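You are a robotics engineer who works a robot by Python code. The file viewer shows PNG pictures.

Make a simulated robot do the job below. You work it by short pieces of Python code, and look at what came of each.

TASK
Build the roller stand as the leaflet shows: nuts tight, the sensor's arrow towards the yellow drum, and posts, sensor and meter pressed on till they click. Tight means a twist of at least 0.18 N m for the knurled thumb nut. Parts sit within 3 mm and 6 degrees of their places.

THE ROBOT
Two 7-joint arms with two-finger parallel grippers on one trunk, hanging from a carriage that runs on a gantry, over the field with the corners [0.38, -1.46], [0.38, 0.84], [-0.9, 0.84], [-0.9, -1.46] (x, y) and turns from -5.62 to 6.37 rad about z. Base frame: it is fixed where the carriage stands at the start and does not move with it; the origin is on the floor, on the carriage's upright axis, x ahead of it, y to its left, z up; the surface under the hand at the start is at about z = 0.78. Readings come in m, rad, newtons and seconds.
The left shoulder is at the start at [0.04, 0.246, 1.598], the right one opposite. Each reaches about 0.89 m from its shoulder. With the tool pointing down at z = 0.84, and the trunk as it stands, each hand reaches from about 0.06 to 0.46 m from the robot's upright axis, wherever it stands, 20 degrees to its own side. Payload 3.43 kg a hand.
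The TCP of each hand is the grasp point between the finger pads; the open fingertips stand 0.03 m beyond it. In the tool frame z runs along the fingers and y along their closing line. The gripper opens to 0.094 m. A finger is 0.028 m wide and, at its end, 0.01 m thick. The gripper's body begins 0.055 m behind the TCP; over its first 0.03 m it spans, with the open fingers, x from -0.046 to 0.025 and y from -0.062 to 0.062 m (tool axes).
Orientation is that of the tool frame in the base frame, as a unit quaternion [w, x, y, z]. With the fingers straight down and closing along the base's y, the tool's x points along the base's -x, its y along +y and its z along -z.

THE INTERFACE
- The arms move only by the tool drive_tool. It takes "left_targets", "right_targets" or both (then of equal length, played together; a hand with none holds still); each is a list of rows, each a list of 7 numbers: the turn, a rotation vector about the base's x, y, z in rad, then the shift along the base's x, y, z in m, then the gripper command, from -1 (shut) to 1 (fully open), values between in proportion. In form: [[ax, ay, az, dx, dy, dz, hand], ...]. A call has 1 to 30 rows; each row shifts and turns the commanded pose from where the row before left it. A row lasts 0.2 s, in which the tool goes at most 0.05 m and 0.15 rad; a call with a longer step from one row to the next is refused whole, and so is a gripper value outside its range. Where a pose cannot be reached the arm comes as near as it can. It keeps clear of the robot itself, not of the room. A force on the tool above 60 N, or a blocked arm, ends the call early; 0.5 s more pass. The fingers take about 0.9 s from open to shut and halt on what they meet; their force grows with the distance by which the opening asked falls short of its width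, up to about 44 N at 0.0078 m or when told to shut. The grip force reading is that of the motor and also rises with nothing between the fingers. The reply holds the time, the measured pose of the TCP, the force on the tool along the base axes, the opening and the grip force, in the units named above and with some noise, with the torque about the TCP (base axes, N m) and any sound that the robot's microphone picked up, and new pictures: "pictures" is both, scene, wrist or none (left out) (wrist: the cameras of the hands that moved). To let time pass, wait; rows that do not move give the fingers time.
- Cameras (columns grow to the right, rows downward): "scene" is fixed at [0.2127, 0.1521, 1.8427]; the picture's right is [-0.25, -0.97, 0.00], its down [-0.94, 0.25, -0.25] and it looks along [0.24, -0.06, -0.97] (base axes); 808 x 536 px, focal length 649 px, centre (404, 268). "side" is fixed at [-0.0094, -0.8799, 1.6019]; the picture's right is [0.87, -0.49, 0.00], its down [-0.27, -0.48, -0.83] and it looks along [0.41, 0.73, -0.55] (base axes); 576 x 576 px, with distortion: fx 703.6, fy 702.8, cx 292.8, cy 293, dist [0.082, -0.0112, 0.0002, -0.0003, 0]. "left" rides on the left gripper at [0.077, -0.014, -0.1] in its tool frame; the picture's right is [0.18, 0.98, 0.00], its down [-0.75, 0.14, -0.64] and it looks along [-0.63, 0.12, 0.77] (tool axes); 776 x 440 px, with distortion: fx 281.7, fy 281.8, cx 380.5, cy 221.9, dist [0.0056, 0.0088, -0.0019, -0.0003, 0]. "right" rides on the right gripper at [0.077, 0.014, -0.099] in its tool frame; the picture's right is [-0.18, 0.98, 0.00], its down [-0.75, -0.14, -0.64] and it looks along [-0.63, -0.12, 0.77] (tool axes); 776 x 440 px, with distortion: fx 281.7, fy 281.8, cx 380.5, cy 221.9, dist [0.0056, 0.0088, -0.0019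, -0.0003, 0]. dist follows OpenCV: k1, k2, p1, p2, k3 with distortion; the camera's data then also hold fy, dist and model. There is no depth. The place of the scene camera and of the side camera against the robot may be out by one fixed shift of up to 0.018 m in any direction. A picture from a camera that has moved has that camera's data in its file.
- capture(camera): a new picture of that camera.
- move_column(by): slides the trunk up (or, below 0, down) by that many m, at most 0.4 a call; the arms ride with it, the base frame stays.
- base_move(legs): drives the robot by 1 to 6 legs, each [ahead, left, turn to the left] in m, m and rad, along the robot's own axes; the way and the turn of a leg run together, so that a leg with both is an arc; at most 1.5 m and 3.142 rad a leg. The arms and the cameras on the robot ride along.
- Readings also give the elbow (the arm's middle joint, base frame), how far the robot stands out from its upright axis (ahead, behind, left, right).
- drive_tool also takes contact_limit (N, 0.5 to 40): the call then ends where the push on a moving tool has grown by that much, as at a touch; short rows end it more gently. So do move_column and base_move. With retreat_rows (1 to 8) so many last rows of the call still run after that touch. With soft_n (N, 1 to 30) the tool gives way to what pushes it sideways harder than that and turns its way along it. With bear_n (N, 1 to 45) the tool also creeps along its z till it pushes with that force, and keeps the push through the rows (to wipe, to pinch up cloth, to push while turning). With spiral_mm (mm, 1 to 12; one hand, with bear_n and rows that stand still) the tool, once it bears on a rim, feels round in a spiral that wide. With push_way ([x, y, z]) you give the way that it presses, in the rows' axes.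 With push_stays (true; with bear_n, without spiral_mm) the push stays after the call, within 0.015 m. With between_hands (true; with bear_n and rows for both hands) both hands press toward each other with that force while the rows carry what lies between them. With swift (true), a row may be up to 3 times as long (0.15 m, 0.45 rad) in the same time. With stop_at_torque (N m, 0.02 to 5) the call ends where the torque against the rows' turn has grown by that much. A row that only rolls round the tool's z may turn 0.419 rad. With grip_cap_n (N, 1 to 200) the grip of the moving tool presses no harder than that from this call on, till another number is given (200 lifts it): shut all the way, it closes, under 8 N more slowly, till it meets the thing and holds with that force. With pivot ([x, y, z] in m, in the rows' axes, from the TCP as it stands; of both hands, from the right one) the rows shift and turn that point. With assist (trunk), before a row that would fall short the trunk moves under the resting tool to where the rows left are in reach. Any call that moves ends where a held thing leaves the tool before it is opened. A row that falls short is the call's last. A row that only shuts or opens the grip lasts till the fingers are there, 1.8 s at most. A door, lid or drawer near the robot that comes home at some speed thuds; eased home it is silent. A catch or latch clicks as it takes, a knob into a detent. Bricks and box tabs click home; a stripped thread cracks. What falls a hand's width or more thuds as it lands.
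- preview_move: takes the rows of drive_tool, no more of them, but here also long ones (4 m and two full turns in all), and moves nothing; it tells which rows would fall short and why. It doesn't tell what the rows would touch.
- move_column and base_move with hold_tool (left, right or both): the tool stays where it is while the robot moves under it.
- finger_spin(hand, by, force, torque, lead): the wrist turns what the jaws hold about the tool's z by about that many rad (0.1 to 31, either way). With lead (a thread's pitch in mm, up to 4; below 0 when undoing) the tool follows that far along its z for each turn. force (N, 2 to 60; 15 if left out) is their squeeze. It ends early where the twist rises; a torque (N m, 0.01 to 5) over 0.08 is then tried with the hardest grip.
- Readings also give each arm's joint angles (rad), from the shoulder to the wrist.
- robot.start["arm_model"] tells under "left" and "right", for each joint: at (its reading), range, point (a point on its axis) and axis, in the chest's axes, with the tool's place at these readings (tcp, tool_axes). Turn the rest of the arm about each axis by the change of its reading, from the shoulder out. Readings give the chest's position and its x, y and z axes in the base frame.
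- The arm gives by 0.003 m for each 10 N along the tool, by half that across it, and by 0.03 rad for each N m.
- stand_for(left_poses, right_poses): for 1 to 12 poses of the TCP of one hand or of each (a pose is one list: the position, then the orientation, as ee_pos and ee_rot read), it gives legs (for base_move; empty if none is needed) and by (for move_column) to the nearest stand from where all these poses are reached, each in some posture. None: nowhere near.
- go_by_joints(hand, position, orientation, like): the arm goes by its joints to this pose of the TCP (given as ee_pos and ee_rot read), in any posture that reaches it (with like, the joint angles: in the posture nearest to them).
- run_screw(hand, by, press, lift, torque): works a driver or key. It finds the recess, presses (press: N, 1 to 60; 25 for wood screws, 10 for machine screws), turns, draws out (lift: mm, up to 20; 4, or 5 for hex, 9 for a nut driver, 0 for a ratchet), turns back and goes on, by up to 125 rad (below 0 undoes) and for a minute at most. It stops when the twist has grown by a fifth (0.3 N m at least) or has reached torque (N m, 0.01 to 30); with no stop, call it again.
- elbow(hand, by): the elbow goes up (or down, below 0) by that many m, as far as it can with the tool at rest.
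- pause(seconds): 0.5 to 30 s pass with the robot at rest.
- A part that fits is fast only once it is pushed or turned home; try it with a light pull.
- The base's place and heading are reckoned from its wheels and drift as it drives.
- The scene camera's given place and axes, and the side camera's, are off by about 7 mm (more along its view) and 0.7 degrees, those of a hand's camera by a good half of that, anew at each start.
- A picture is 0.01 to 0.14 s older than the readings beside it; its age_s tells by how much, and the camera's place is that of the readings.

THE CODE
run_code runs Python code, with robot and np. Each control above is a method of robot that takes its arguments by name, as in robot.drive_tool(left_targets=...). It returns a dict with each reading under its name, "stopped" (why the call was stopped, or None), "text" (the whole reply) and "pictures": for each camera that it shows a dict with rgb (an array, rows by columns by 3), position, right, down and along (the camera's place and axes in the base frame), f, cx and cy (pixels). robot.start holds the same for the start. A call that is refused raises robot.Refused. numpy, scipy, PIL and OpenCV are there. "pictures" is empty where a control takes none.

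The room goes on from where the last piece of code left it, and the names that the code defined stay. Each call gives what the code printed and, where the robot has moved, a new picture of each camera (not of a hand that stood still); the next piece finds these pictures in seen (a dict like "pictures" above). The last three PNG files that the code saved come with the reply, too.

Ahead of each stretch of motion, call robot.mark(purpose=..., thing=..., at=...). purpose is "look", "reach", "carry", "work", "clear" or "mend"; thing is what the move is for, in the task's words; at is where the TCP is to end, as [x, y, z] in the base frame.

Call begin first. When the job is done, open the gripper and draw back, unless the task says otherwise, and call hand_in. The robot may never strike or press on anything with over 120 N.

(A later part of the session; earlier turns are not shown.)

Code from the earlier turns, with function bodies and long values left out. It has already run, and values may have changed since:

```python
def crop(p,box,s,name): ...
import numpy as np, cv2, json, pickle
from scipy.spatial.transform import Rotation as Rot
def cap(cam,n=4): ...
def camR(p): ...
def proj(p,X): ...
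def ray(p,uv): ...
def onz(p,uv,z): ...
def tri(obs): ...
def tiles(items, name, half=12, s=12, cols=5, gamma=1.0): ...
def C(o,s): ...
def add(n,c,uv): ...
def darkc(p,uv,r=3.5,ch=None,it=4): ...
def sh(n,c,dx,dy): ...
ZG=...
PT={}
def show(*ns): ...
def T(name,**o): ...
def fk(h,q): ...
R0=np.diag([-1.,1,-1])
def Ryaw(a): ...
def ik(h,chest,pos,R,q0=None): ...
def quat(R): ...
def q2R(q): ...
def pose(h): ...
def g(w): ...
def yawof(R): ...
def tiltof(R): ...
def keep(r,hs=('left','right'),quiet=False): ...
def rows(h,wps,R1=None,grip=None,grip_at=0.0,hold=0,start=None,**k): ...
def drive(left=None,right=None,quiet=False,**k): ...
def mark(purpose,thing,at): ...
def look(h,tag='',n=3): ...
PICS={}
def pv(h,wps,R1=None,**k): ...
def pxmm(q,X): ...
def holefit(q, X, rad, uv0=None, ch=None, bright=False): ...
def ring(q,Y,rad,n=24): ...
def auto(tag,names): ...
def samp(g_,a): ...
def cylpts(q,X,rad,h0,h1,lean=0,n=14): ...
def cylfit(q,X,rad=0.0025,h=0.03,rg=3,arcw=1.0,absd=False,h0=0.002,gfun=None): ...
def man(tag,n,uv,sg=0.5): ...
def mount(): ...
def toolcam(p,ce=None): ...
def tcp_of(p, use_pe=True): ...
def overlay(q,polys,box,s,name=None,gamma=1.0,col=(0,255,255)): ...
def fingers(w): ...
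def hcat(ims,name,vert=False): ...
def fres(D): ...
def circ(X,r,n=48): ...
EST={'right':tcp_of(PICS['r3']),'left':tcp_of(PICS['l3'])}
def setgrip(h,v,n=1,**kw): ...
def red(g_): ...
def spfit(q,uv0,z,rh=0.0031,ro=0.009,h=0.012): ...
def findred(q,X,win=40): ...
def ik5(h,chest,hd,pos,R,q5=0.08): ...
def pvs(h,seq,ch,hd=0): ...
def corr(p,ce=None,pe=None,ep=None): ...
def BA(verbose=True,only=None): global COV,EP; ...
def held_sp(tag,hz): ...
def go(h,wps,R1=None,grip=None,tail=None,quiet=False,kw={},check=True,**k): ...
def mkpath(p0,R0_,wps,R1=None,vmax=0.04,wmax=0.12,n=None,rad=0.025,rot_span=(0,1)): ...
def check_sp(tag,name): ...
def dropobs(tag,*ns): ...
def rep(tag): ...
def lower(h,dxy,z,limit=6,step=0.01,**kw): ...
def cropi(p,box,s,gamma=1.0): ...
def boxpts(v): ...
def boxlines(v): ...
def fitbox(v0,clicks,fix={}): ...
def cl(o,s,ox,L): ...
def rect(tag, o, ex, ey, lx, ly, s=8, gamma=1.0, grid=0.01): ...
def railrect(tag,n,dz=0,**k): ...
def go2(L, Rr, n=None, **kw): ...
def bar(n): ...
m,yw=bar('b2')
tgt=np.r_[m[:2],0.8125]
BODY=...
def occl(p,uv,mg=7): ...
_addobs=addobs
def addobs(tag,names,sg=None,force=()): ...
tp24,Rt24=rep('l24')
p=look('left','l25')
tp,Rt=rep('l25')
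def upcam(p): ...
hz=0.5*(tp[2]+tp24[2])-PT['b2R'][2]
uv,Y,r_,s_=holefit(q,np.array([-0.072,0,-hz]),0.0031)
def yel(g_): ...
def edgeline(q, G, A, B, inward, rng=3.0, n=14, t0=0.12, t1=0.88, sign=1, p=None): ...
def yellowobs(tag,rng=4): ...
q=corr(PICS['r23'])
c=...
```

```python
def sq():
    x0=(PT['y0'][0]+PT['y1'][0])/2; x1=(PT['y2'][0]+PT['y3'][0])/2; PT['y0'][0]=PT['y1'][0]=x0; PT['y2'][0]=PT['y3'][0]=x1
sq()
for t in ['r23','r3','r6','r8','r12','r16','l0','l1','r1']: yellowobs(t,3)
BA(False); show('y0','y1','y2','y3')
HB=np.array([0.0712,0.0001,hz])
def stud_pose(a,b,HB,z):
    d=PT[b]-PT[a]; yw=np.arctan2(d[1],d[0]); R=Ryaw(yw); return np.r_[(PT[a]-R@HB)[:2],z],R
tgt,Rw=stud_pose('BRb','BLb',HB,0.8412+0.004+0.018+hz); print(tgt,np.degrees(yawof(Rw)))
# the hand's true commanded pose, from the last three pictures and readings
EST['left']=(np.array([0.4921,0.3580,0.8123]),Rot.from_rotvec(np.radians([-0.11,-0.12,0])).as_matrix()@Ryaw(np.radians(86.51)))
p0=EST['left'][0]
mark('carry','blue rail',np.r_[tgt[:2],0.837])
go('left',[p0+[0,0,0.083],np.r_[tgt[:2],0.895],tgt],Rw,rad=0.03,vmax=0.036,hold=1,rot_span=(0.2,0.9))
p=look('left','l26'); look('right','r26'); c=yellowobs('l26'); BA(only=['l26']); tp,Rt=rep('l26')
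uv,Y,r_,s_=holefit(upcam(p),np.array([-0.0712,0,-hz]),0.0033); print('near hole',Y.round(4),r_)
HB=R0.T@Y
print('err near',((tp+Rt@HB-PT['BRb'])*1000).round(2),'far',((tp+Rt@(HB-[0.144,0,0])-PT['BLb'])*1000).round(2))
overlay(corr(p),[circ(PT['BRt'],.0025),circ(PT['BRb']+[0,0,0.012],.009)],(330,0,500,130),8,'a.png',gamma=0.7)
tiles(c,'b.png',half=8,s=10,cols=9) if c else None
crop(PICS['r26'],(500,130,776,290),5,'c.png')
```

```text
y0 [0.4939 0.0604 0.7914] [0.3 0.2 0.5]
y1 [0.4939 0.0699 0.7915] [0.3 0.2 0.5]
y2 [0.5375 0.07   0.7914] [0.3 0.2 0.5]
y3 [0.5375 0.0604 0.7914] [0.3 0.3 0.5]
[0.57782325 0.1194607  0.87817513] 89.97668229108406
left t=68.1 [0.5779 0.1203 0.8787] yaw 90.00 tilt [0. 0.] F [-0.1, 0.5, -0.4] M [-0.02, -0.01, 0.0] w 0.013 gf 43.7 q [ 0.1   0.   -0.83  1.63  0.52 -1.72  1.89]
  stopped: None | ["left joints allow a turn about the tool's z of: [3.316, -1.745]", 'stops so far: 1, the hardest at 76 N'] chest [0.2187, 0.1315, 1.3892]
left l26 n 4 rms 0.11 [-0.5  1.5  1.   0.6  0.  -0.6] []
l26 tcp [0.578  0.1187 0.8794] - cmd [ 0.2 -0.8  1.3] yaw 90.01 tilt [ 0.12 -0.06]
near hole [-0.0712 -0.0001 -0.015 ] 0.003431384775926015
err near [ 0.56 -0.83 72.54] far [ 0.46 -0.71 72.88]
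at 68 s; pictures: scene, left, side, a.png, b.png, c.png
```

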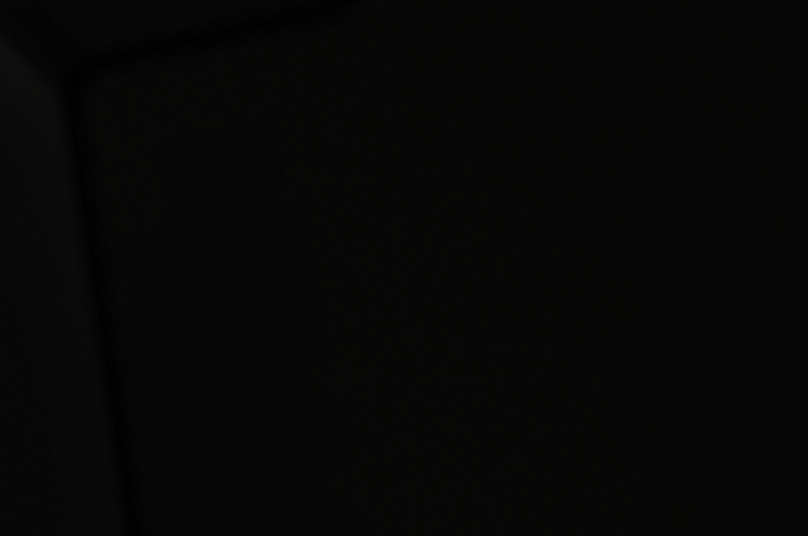

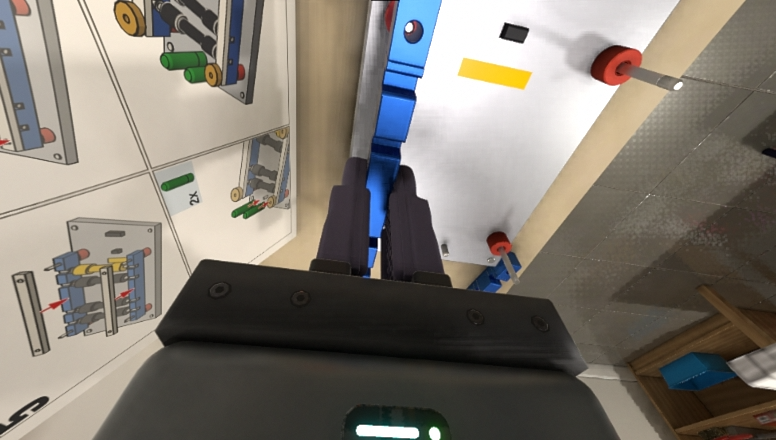

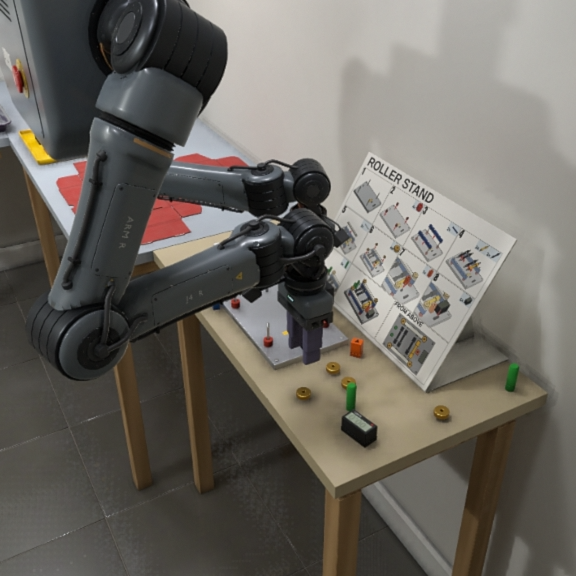

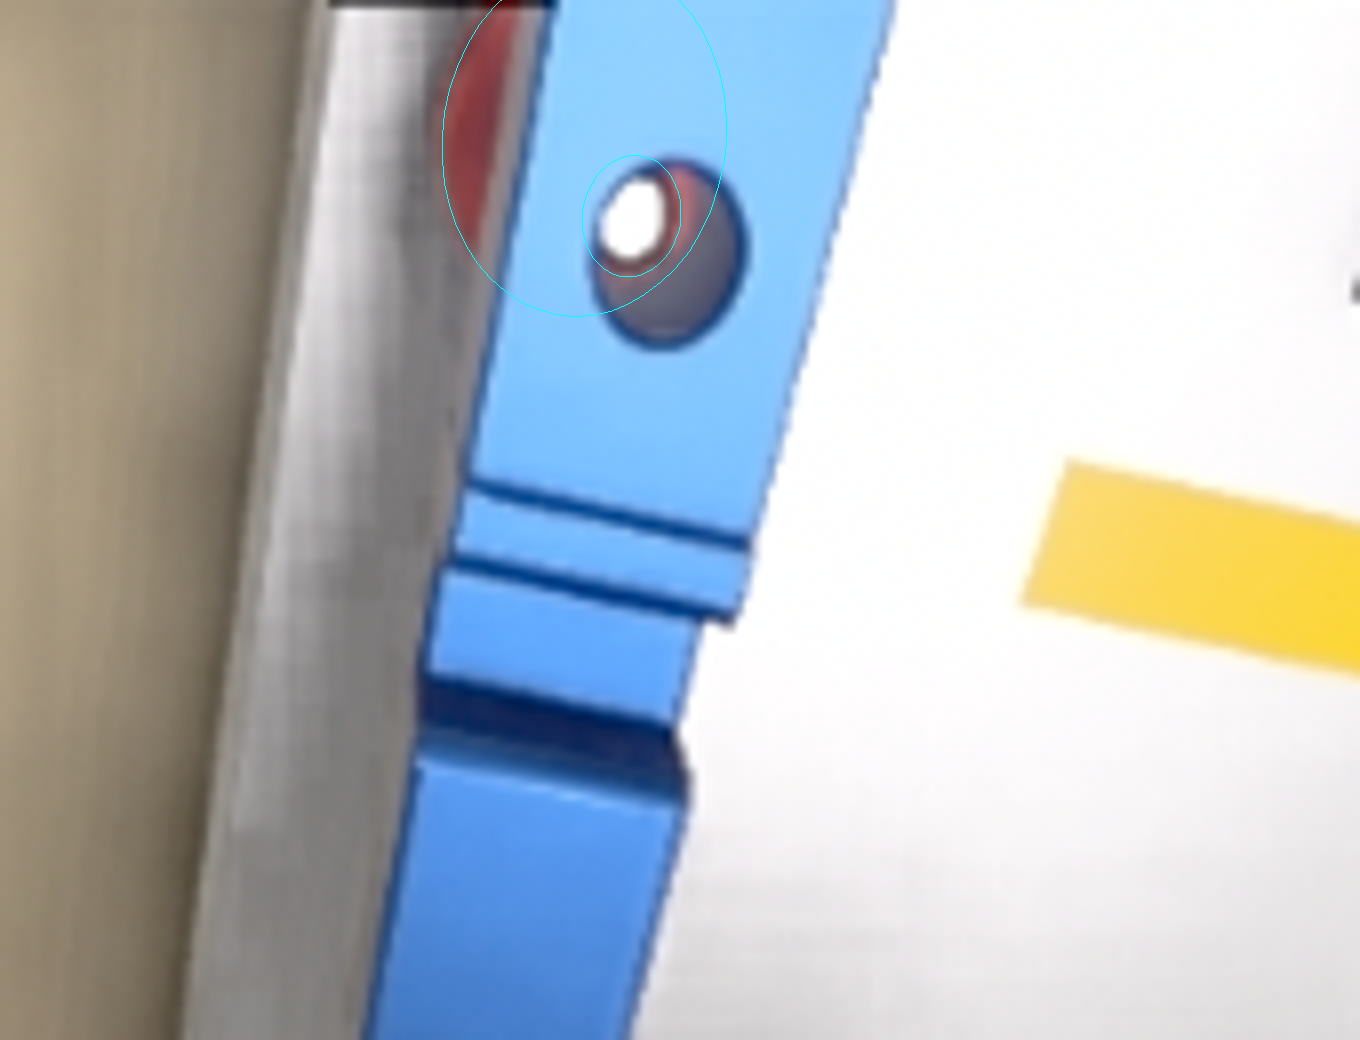

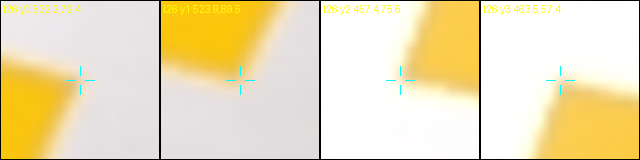

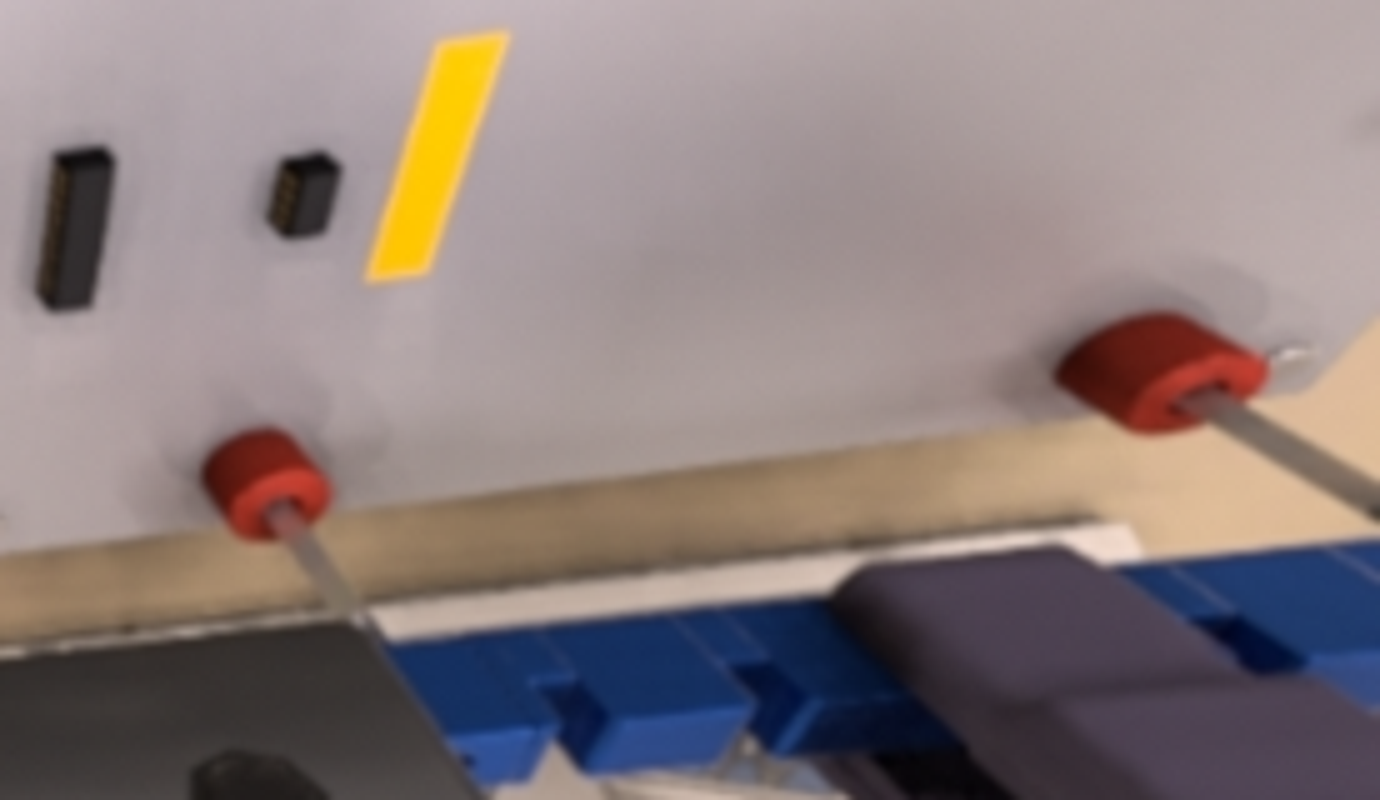

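```python
r=lower('left',(-0.0005,0.00075),0.8365,limit=6)
p=look('left','l27'); look('right','r27'); crop(PICS['r27'],(500,130,776,290),5,'c.png')
```

```text
left t=70.6 [0.5766 0.1214 0.8422] yaw 90.00 tilt [-0.08  0.08] F [0.4, 0.2, 1.4] M [0.2, -0.01, -0.01] w 0.013 gf 44.2 q [ 0.06 -0.04 -0.78  1.53  0.5  -1.6   1.85]
  stopped: stopped in row 6 (left hand): the force on the tool changed by as much as was asked; the commanded pose now lies on the row's line, as far along as the tool got | ["left joints allow a turn about the tool's z of: [6.283, -1.571]", 'stops so far: 1, the hardest at 76 N', "stopped in row 6 (left hand): the force on the tool changed by as much as was asked; the commanded pose now lies on the row's line, as far along as the tool got"] chest [0.2187, 0.1315, 1.3892]
at 71 s; pictures: scene, left, side, c.png
```

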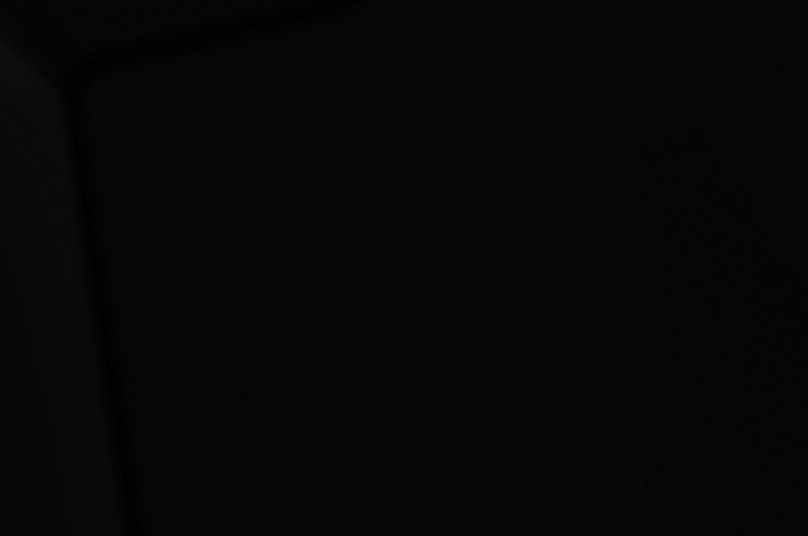

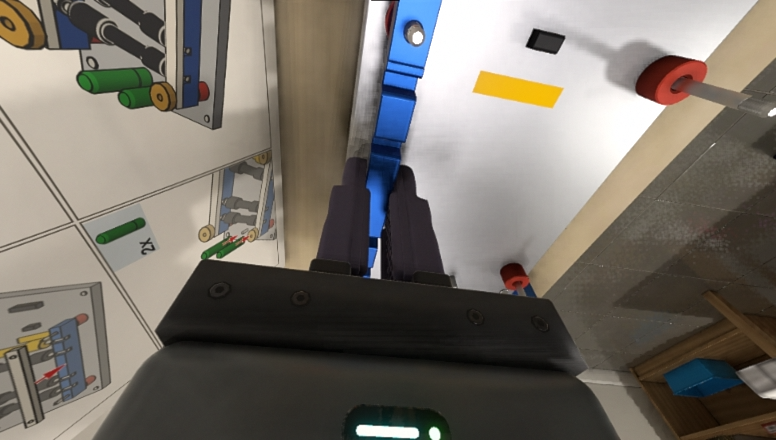

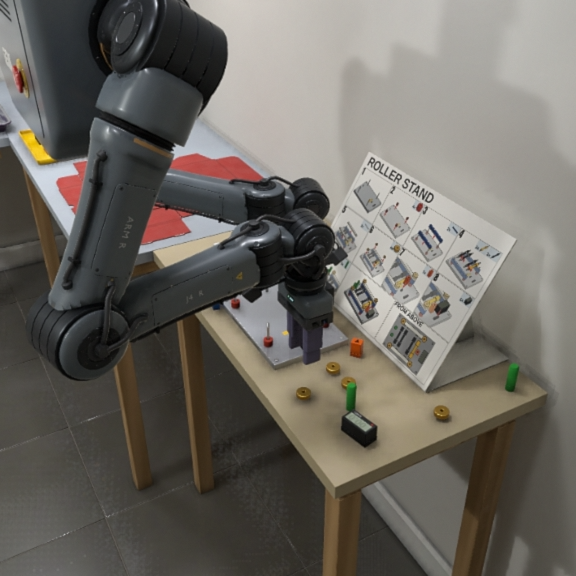

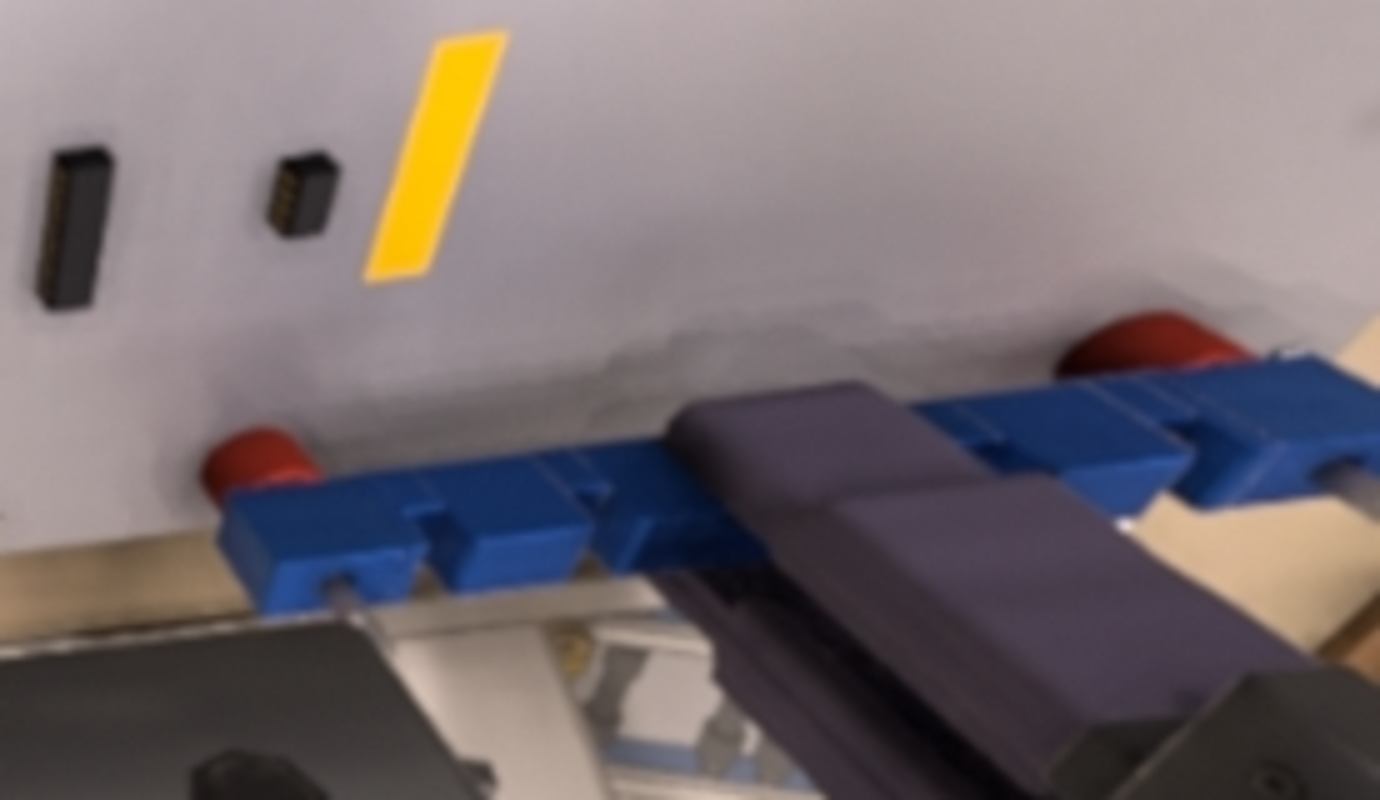

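```python
yellowobs('r27'); yellowobs('l27'); addobs('r27',['n3','n2']); BA(only=['r27','l27']); tp,Rt=rep('l27')
uv,Y,r_,s_=holefit(upcam(PICS['l27']),np.array([-0.0712,0,-hz]),0.0033); print('near hole',Y.round(4),r_)
mid=(PT['BRb']+PT['BLb'])/2
def railbox(m,z0,h=0.018): return [m[0],m[1],0,0.014,0.166,z0,z0+h]
q=corr(PICS['r27'])
hcat([overlay(q,boxlines(railbox(mid,z))[:2]+[circ(PT['BRb']+[0,0,0.012],0.009),circ(PT['BLb']+[0,0,0.012],0.009)],(520,170,776,270),6,gamma=0.7) for z in(0.8035,0.809)],'a.png',True)
rect(upcam(PICS['l27']),[0,0,-hz],[1,0,0],[0,-1,0],0.09,0.018,9,gamma=0.7).save('b.png')
```

```text
right r27 n 6 rms 0.11 [ 0.5 -1.  -1.2 -0.1  0.3  0.5] []
left l27 n 4 rms 0.10 [-1.5 -0.2  0.8  0.6 -0.9 -0.1] []
l27 tcp [0.5765 0.1203 0.8398] - cmd [-0.8  0.1 -2.4] yaw 90.00 tilt [-0.01  0.05]
near hole [-0.0713 -0.0001 -0.015 ] 0.00342814706243932
at 71 s; pictures: a.png, b.png
```

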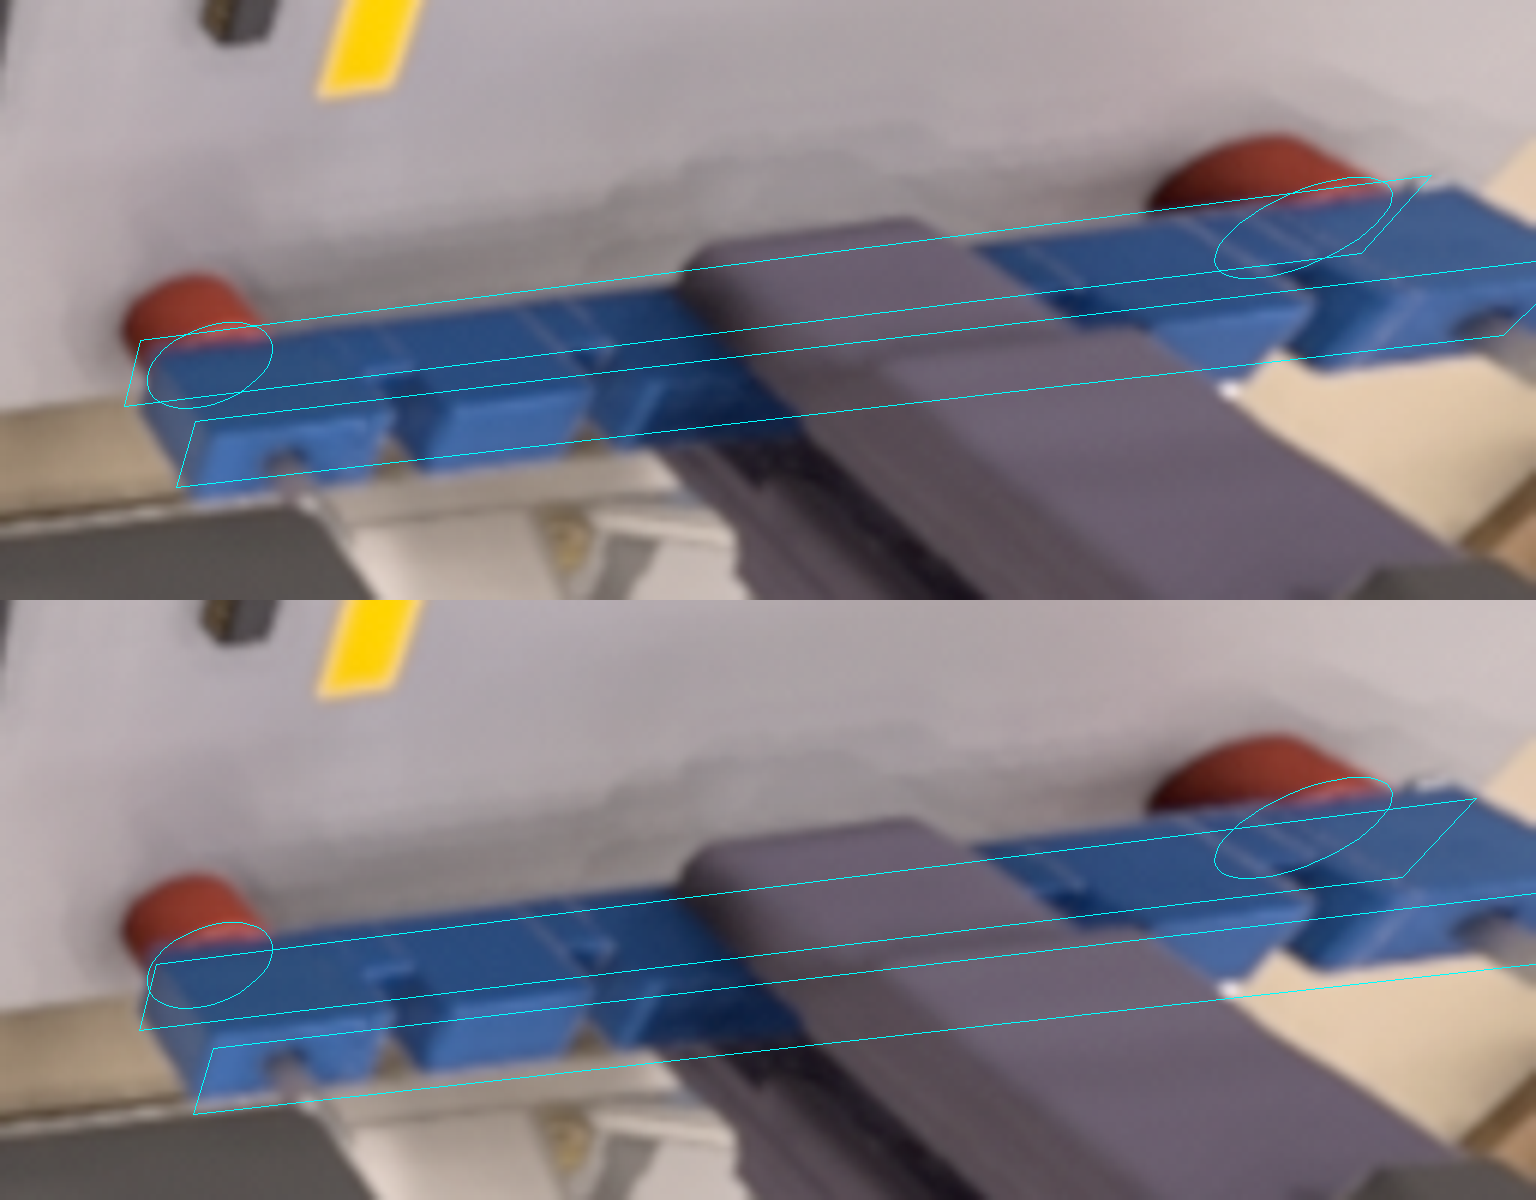

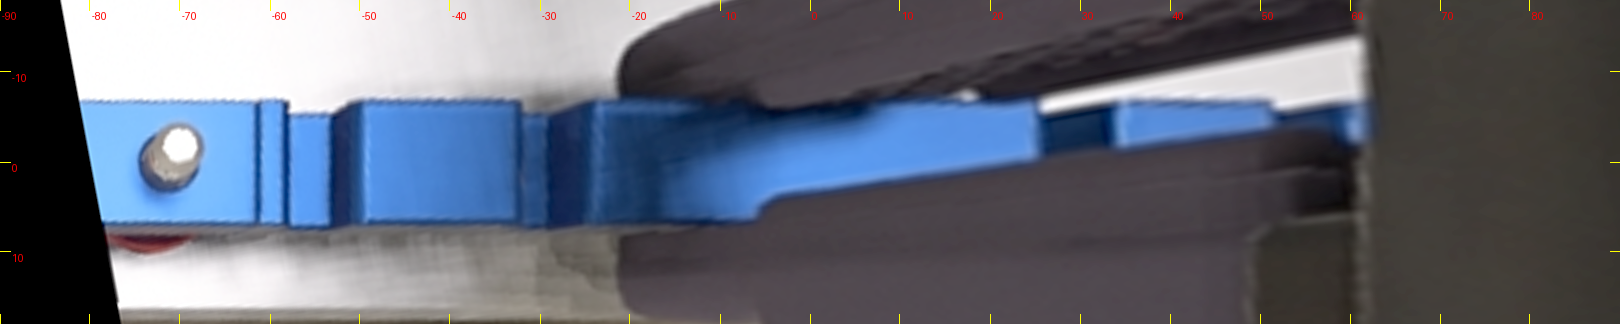

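```python
EST['left']=(np.array([0.5771,0.1204,0.8402]),EST['left'][1])
p0=EST['left'][0]
mark('clear','blue rail',p0+[0,0,0.05])
setgrip('left',g(0.028))
look('left','l28')
m,yw=bar('b1'); tgt=np.r_[m[:2]+[-0.0005,0.0005],0.8125]
mark('reach','blue rail',tgt)
go('left',[p0+[0,0,0.055],np.r_[tgt[:2],0.892],np.r_[tgt[:2],0.836]],Ryaw(yw),rad=0.028,vmax=0.04,rot_span=(0.2,0.85))
p=look('left','l29'); look('right','r29'); c=addobs('l29',['b1R','b1L','w2R','w1R','w2L','w1L','pFb','pBb']); yellowobs('r29'); BA(only=['l29']); tp,Rt=rep('l29')
q=corr(PICS['r29'])
hcat([overlay(q,boxlines(railbox(mid,z))[:2]+[circ(PT['BRb']+[0,0,0.012],0.009),circ(PT['BLb']+[0,0,0.012],0.009)],(520,170,776,270),6,gamma=0.7) for z in(0.8035,)],'a.png',True)
tiles(c,'b.png',half=18,s=7,cols=7)
```

```text
left t=71.4 [0.5764 0.1214 0.8422] yaw 90.00 tilt [0. 0.] F [-0.4, 0.4, 0.5] M [0.0, 0.01, -0.01] w 0.0278 gf 0.1 q [ 0.06 -0.04 -0.78  1.53  0.51 -1.6   1.85]
  stopped: None | ['left_mean force: [-0.19, 0.06, -0.15]', 'right_mean force: [0.24, 0.0, -0.27]', "left joints allow a turn about the tool's z of: [6.283, -1.571]", 'stops so far: 1, the hardest at 76 N'] chest [0.2187, 0.1316, 1.3892]
left t=74.6 [0.4365 0.3009 0.8355] yaw 79.61 tilt [-0.07  0.09] F [0.7, 0.8, 0.3] M [0.01, 0.0, -0.01] w 0.0278 gf 0.1 q [-0.52  0.23 -0.48  2.06  0.58 -1.48  1.34]
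  stopped: None | ["left joints allow a turn about the tool's z of: [5.934, -2.443]", 'stops so far: 1, the hardest at 76 N'] chest [0.2187, 0.1315, 1.3892]
left l29 n 4 rms 0.05 [-1.1  0.7 -0.3  0.2 -0.8 -0. ] []
l29 tcp [0.4364 0.3    0.8359] - cmd [ 0.   0.2 -0.1] yaw 79.56 tilt [-0.16  0.23]
at 75 s; pictures: scene, left, side, a.png, b.png
```

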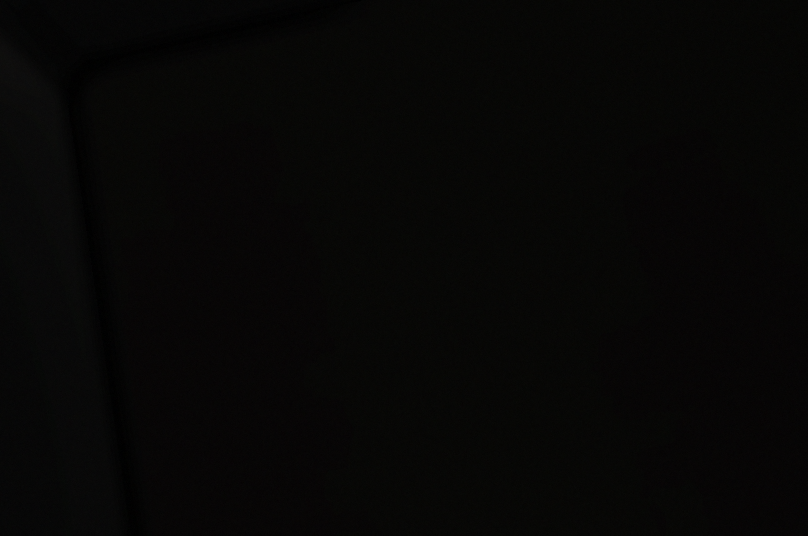

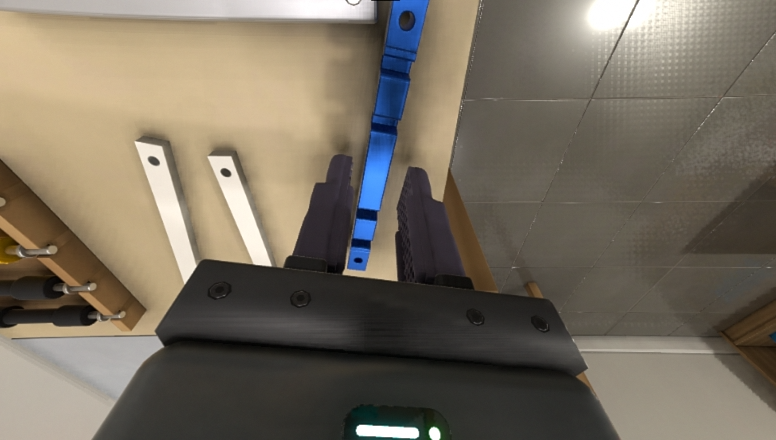

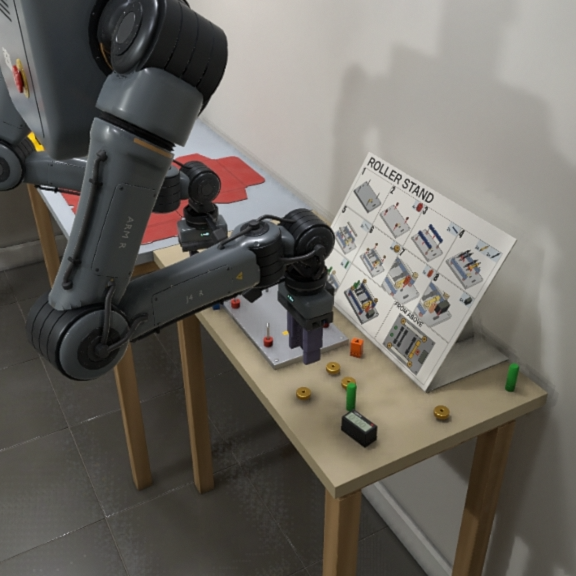

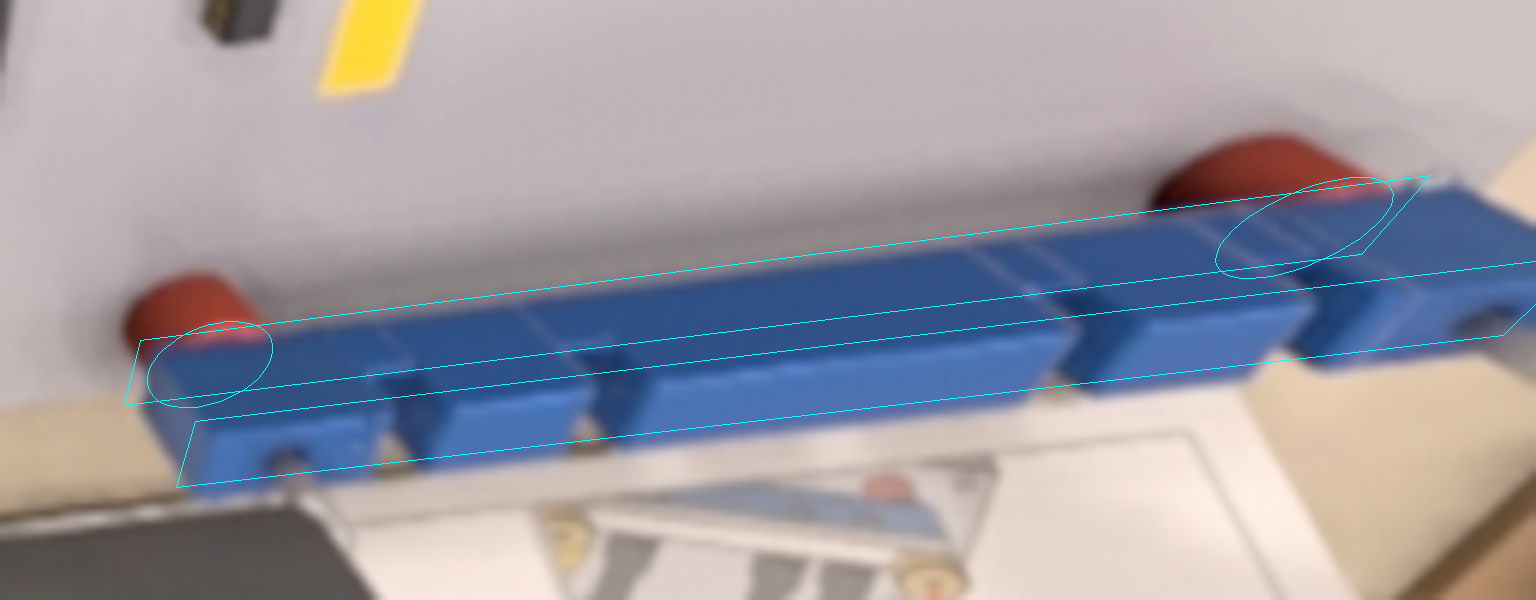

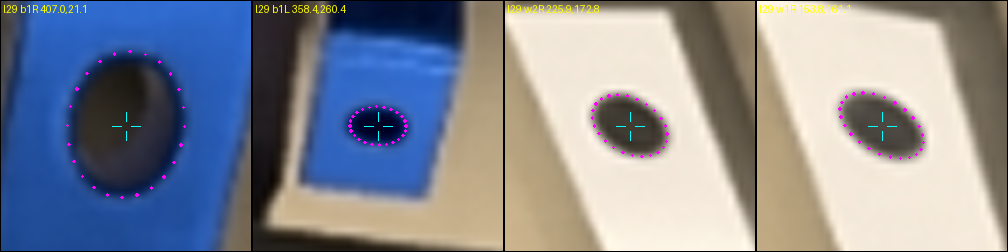

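```python
ims=[]
for t,n,hw in(('r22','FLb',45),('l27','FRb',45),('r16','BLb',40)):
    q=corr(PICS[t]); u=proj(q,PT[n]+[0,0,0.007])[0]; box=(int(u[0]-hw),int(u[1]-hw*0.8),int(u[0]+hw),int(u[1]+hw*0.8))
    ims.append(overlay(q,[circ(PT[n]+[0,0,0.0007],0.009),circ(PT[n]+[0,0,0.014],0.0083)],box,540/(2*hw),gamma=0.7))
hcat(ims,'a.png')
m2,y2=bar('b2'); m1,y1=bar('b1')
hcat([overlay(corr(PICS['r9']),boxlines([m2[0],m2[1],y2,0.166,0.014,0.7778,0.797]),(515,150,660,220),10,gamma=0.7),overlay(corr(PICS['l3']),boxlines([m2[0],m2[1],y2,0.166,0.014,0.7778,0.797]),(200,70,345,140),10,gamma=0.7)],'b.png',True)
q=corr(PICS['r29'])
hcat([overlay(q,boxlines(railbox(mid,0.8055,0.0192))[:2]+[circ(PT['BRb']+[0,0,0.014],0.0083),circ(PT['BLb']+[0,0,0.014],0.0083)],(520,170,776,270),6,gamma=0.7)],'c.png',True)
```

```text
at 75 s; pictures: a.png, b.png, c.png
```

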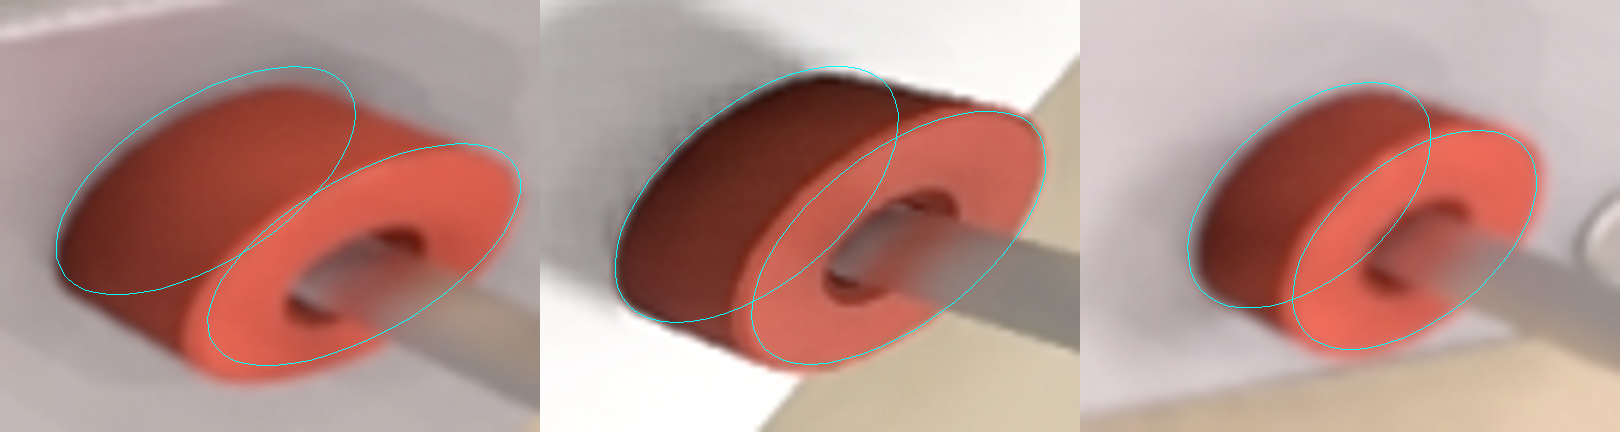

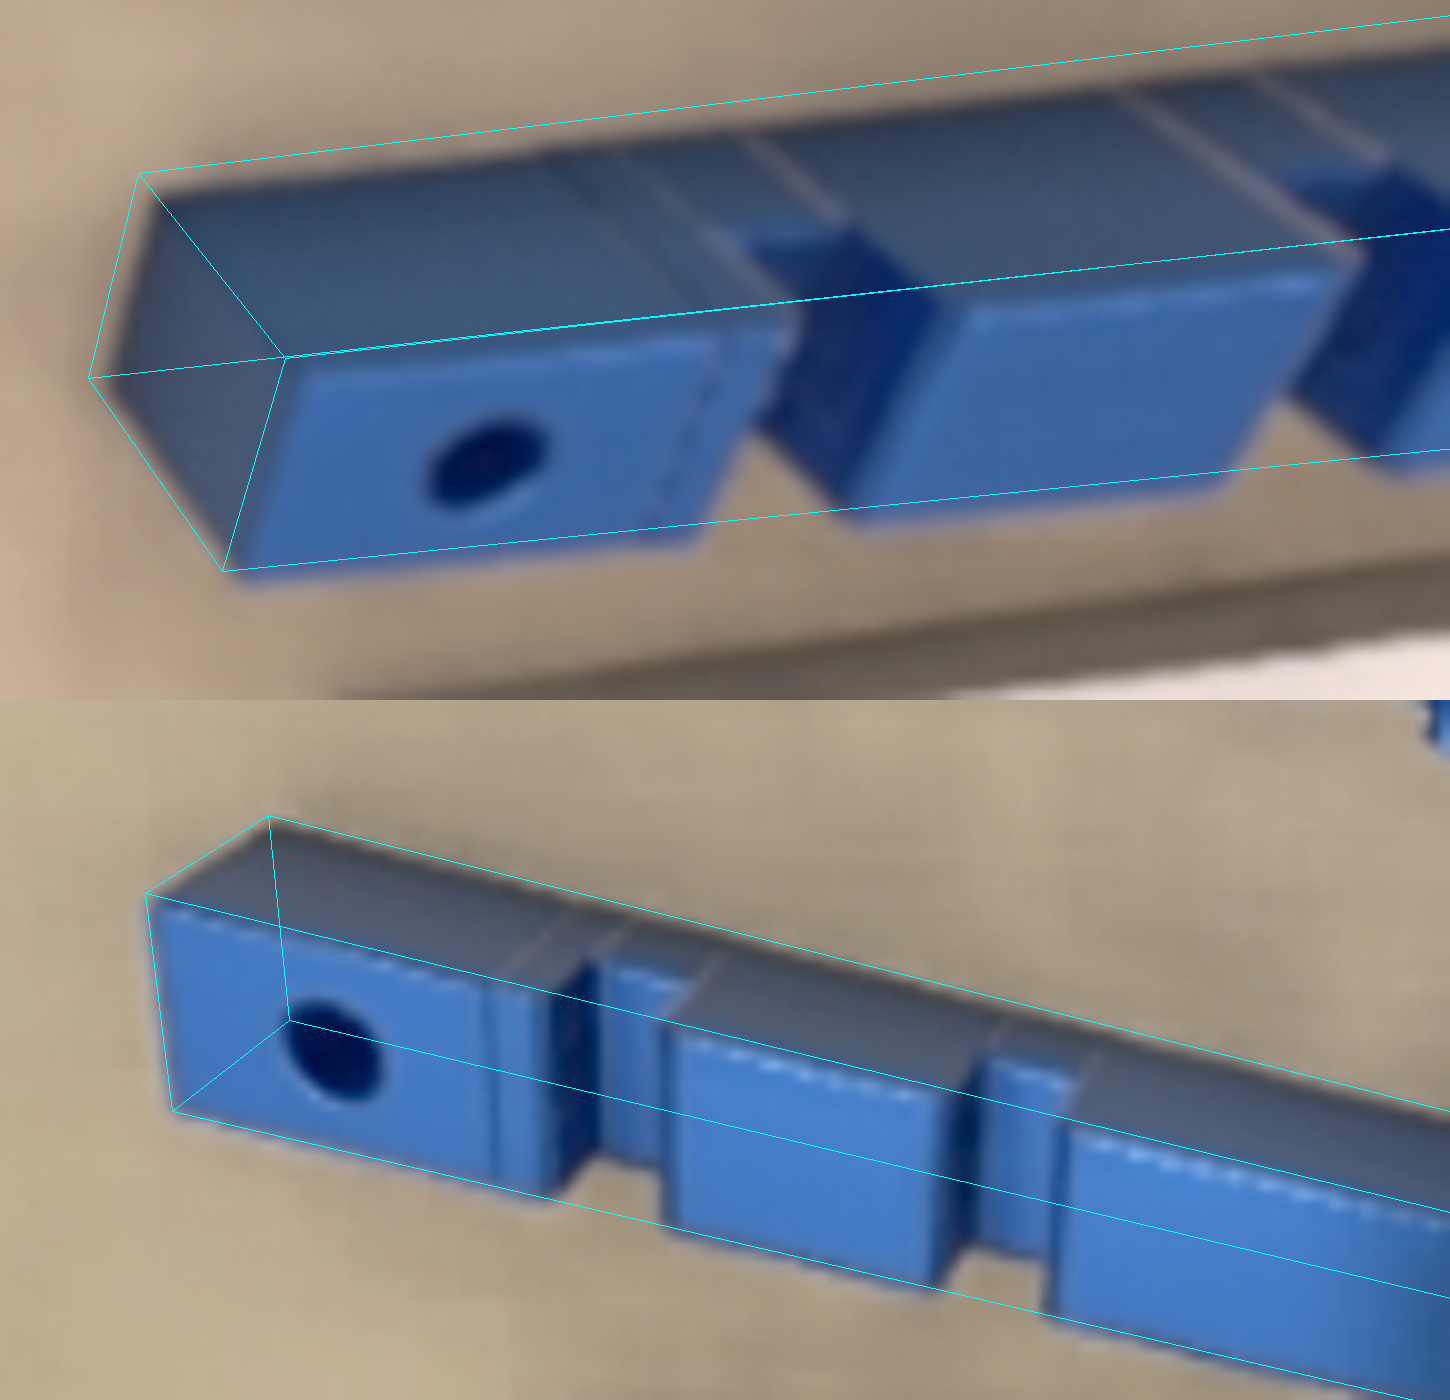

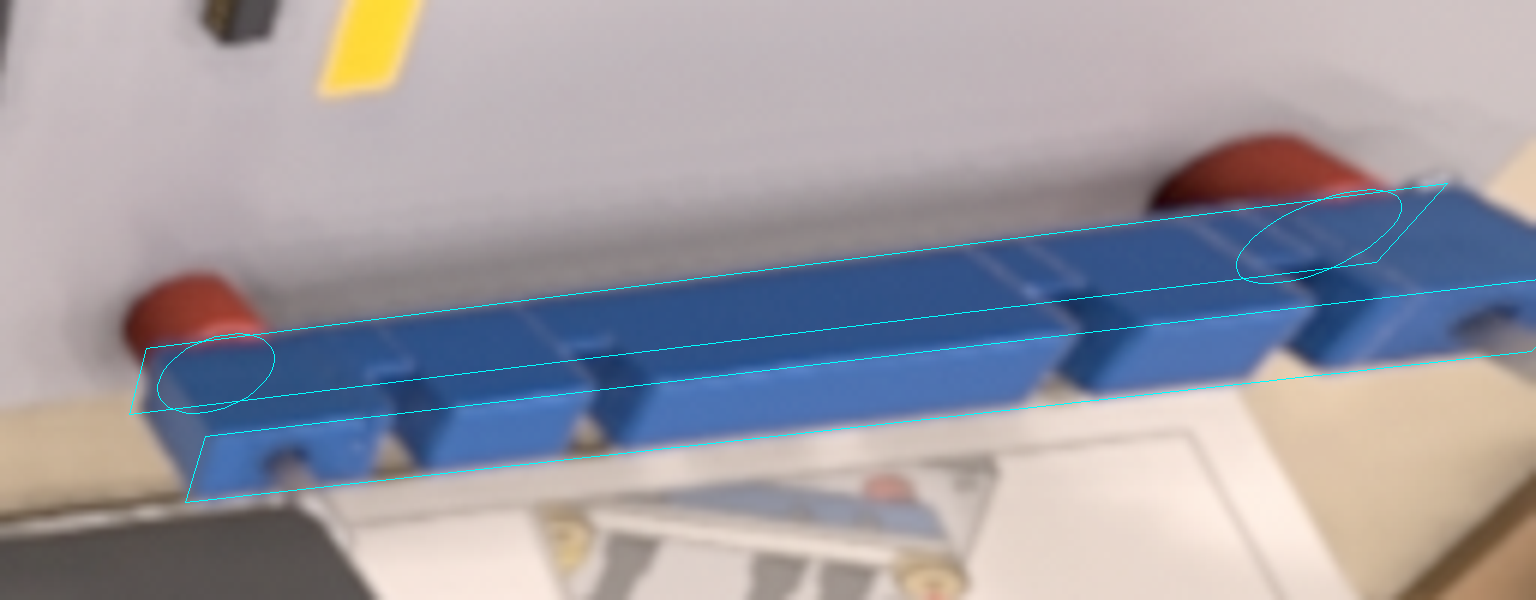

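```python
m,yw=bar('b1'); tp,Rt=tcp_of(PICS['l29']); d=m-tp; print('to go',(d*1000).round(1))
tgt=np.r_[EST['left'][0][:2]+d[:2],0.8125]
go('left',[tgt],vmax=0.012)
p=look('left','l30'); addobs('l30',['b1R','w1R','w2R']); BA(only=['l30']); tp30,Rt30=rep('l30'); hb=Rt30.T@(PT['b1R']-tp30); print('hole in tool',hb.round(4))
assert abs(hb[1])<0.002
setgrip('left',-1)
p=look('left','l31'); addobs('l31',['w1R','w2R']); BA(only=['l31']); tp,Rt=rep('l31')
hz=0.5*(tp[2]+tp30[2])-PT['b1R'][2]; q=upcam(p)
uv,Y,r_,s_=holefit(q,np.array([-0.072,0,-hz]),0.0033); print('near hole',Y.round(4),r_); HB=R0.T@Y
rect(q,[0,0,-hz],[1,0,0],[0,-1,0],0.09,0.018,9,gamma=0.7).save('a.png')
```

```text
to go [  0.4  -0.6 -38.4]
left t=76.0 [0.4359 0.2989 0.8128] yaw 79.61 tilt [-0.07  0.09] F [-0.3, 0.5, -0.2] M [0.0, -0.04, -0.02] w 0.0278 gf 0.0 q [-0.53  0.16 -0.44  1.98  0.55 -1.42  1.3 ]
  stopped: None | ["left joints allow a turn about the tool's z of: [6.283, -1.745]", 'stops so far: 1, the hardest at 76 N'] chest [0.2187, 0.1316, 1.3892]
left l30 n 3 rms 0.03 [-0.2  0.8  0.4  0.5 -0.4  0.2] []
l30 tcp [0.4368 0.2984 0.8123] - cmd [-0.1 -0.8 -0.2] yaw 79.57 tilt [-0.1   0.09]
hole in tool [0.0709 0.0002 0.0149]
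left t=76.8 [0.436  0.2989 0.8127] yaw 79.61 tilt [-0.07  0.09] F [0.1, -0.2, 0.2] M [-0.04, 0.02, 0.03] w 0.0133 gf 43.8 q [-0.53  0.16 -0.44  1.98  0.55 -1.41  1.3 ]
  stopped: None | ['left_mean force: [-0.11, 0.13, -0.13]', 'right_mean force: [-0.09, -0.21, -0.25]', "left joints allow a turn about the tool's z of: [6.283, -1.745]", 'stops so far: 1, the hardest at 76 N'] chest [0.2187, 0.1316, 1.3892]
left l31 n 2 rms 0.02 [-0.2  1.1 -0.   0.5 -0.3  0.2] []
l31 tcp [0.4368 0.2985 0.8122] - cmd [-0.  -0.6 -0.3] yaw 79.55 tilt [-0.09  0.08]
near hole [-0.071  -0.     -0.0147] 0.0033485681569440013
at 77 s; pictures: scene, left, side, a.png
```

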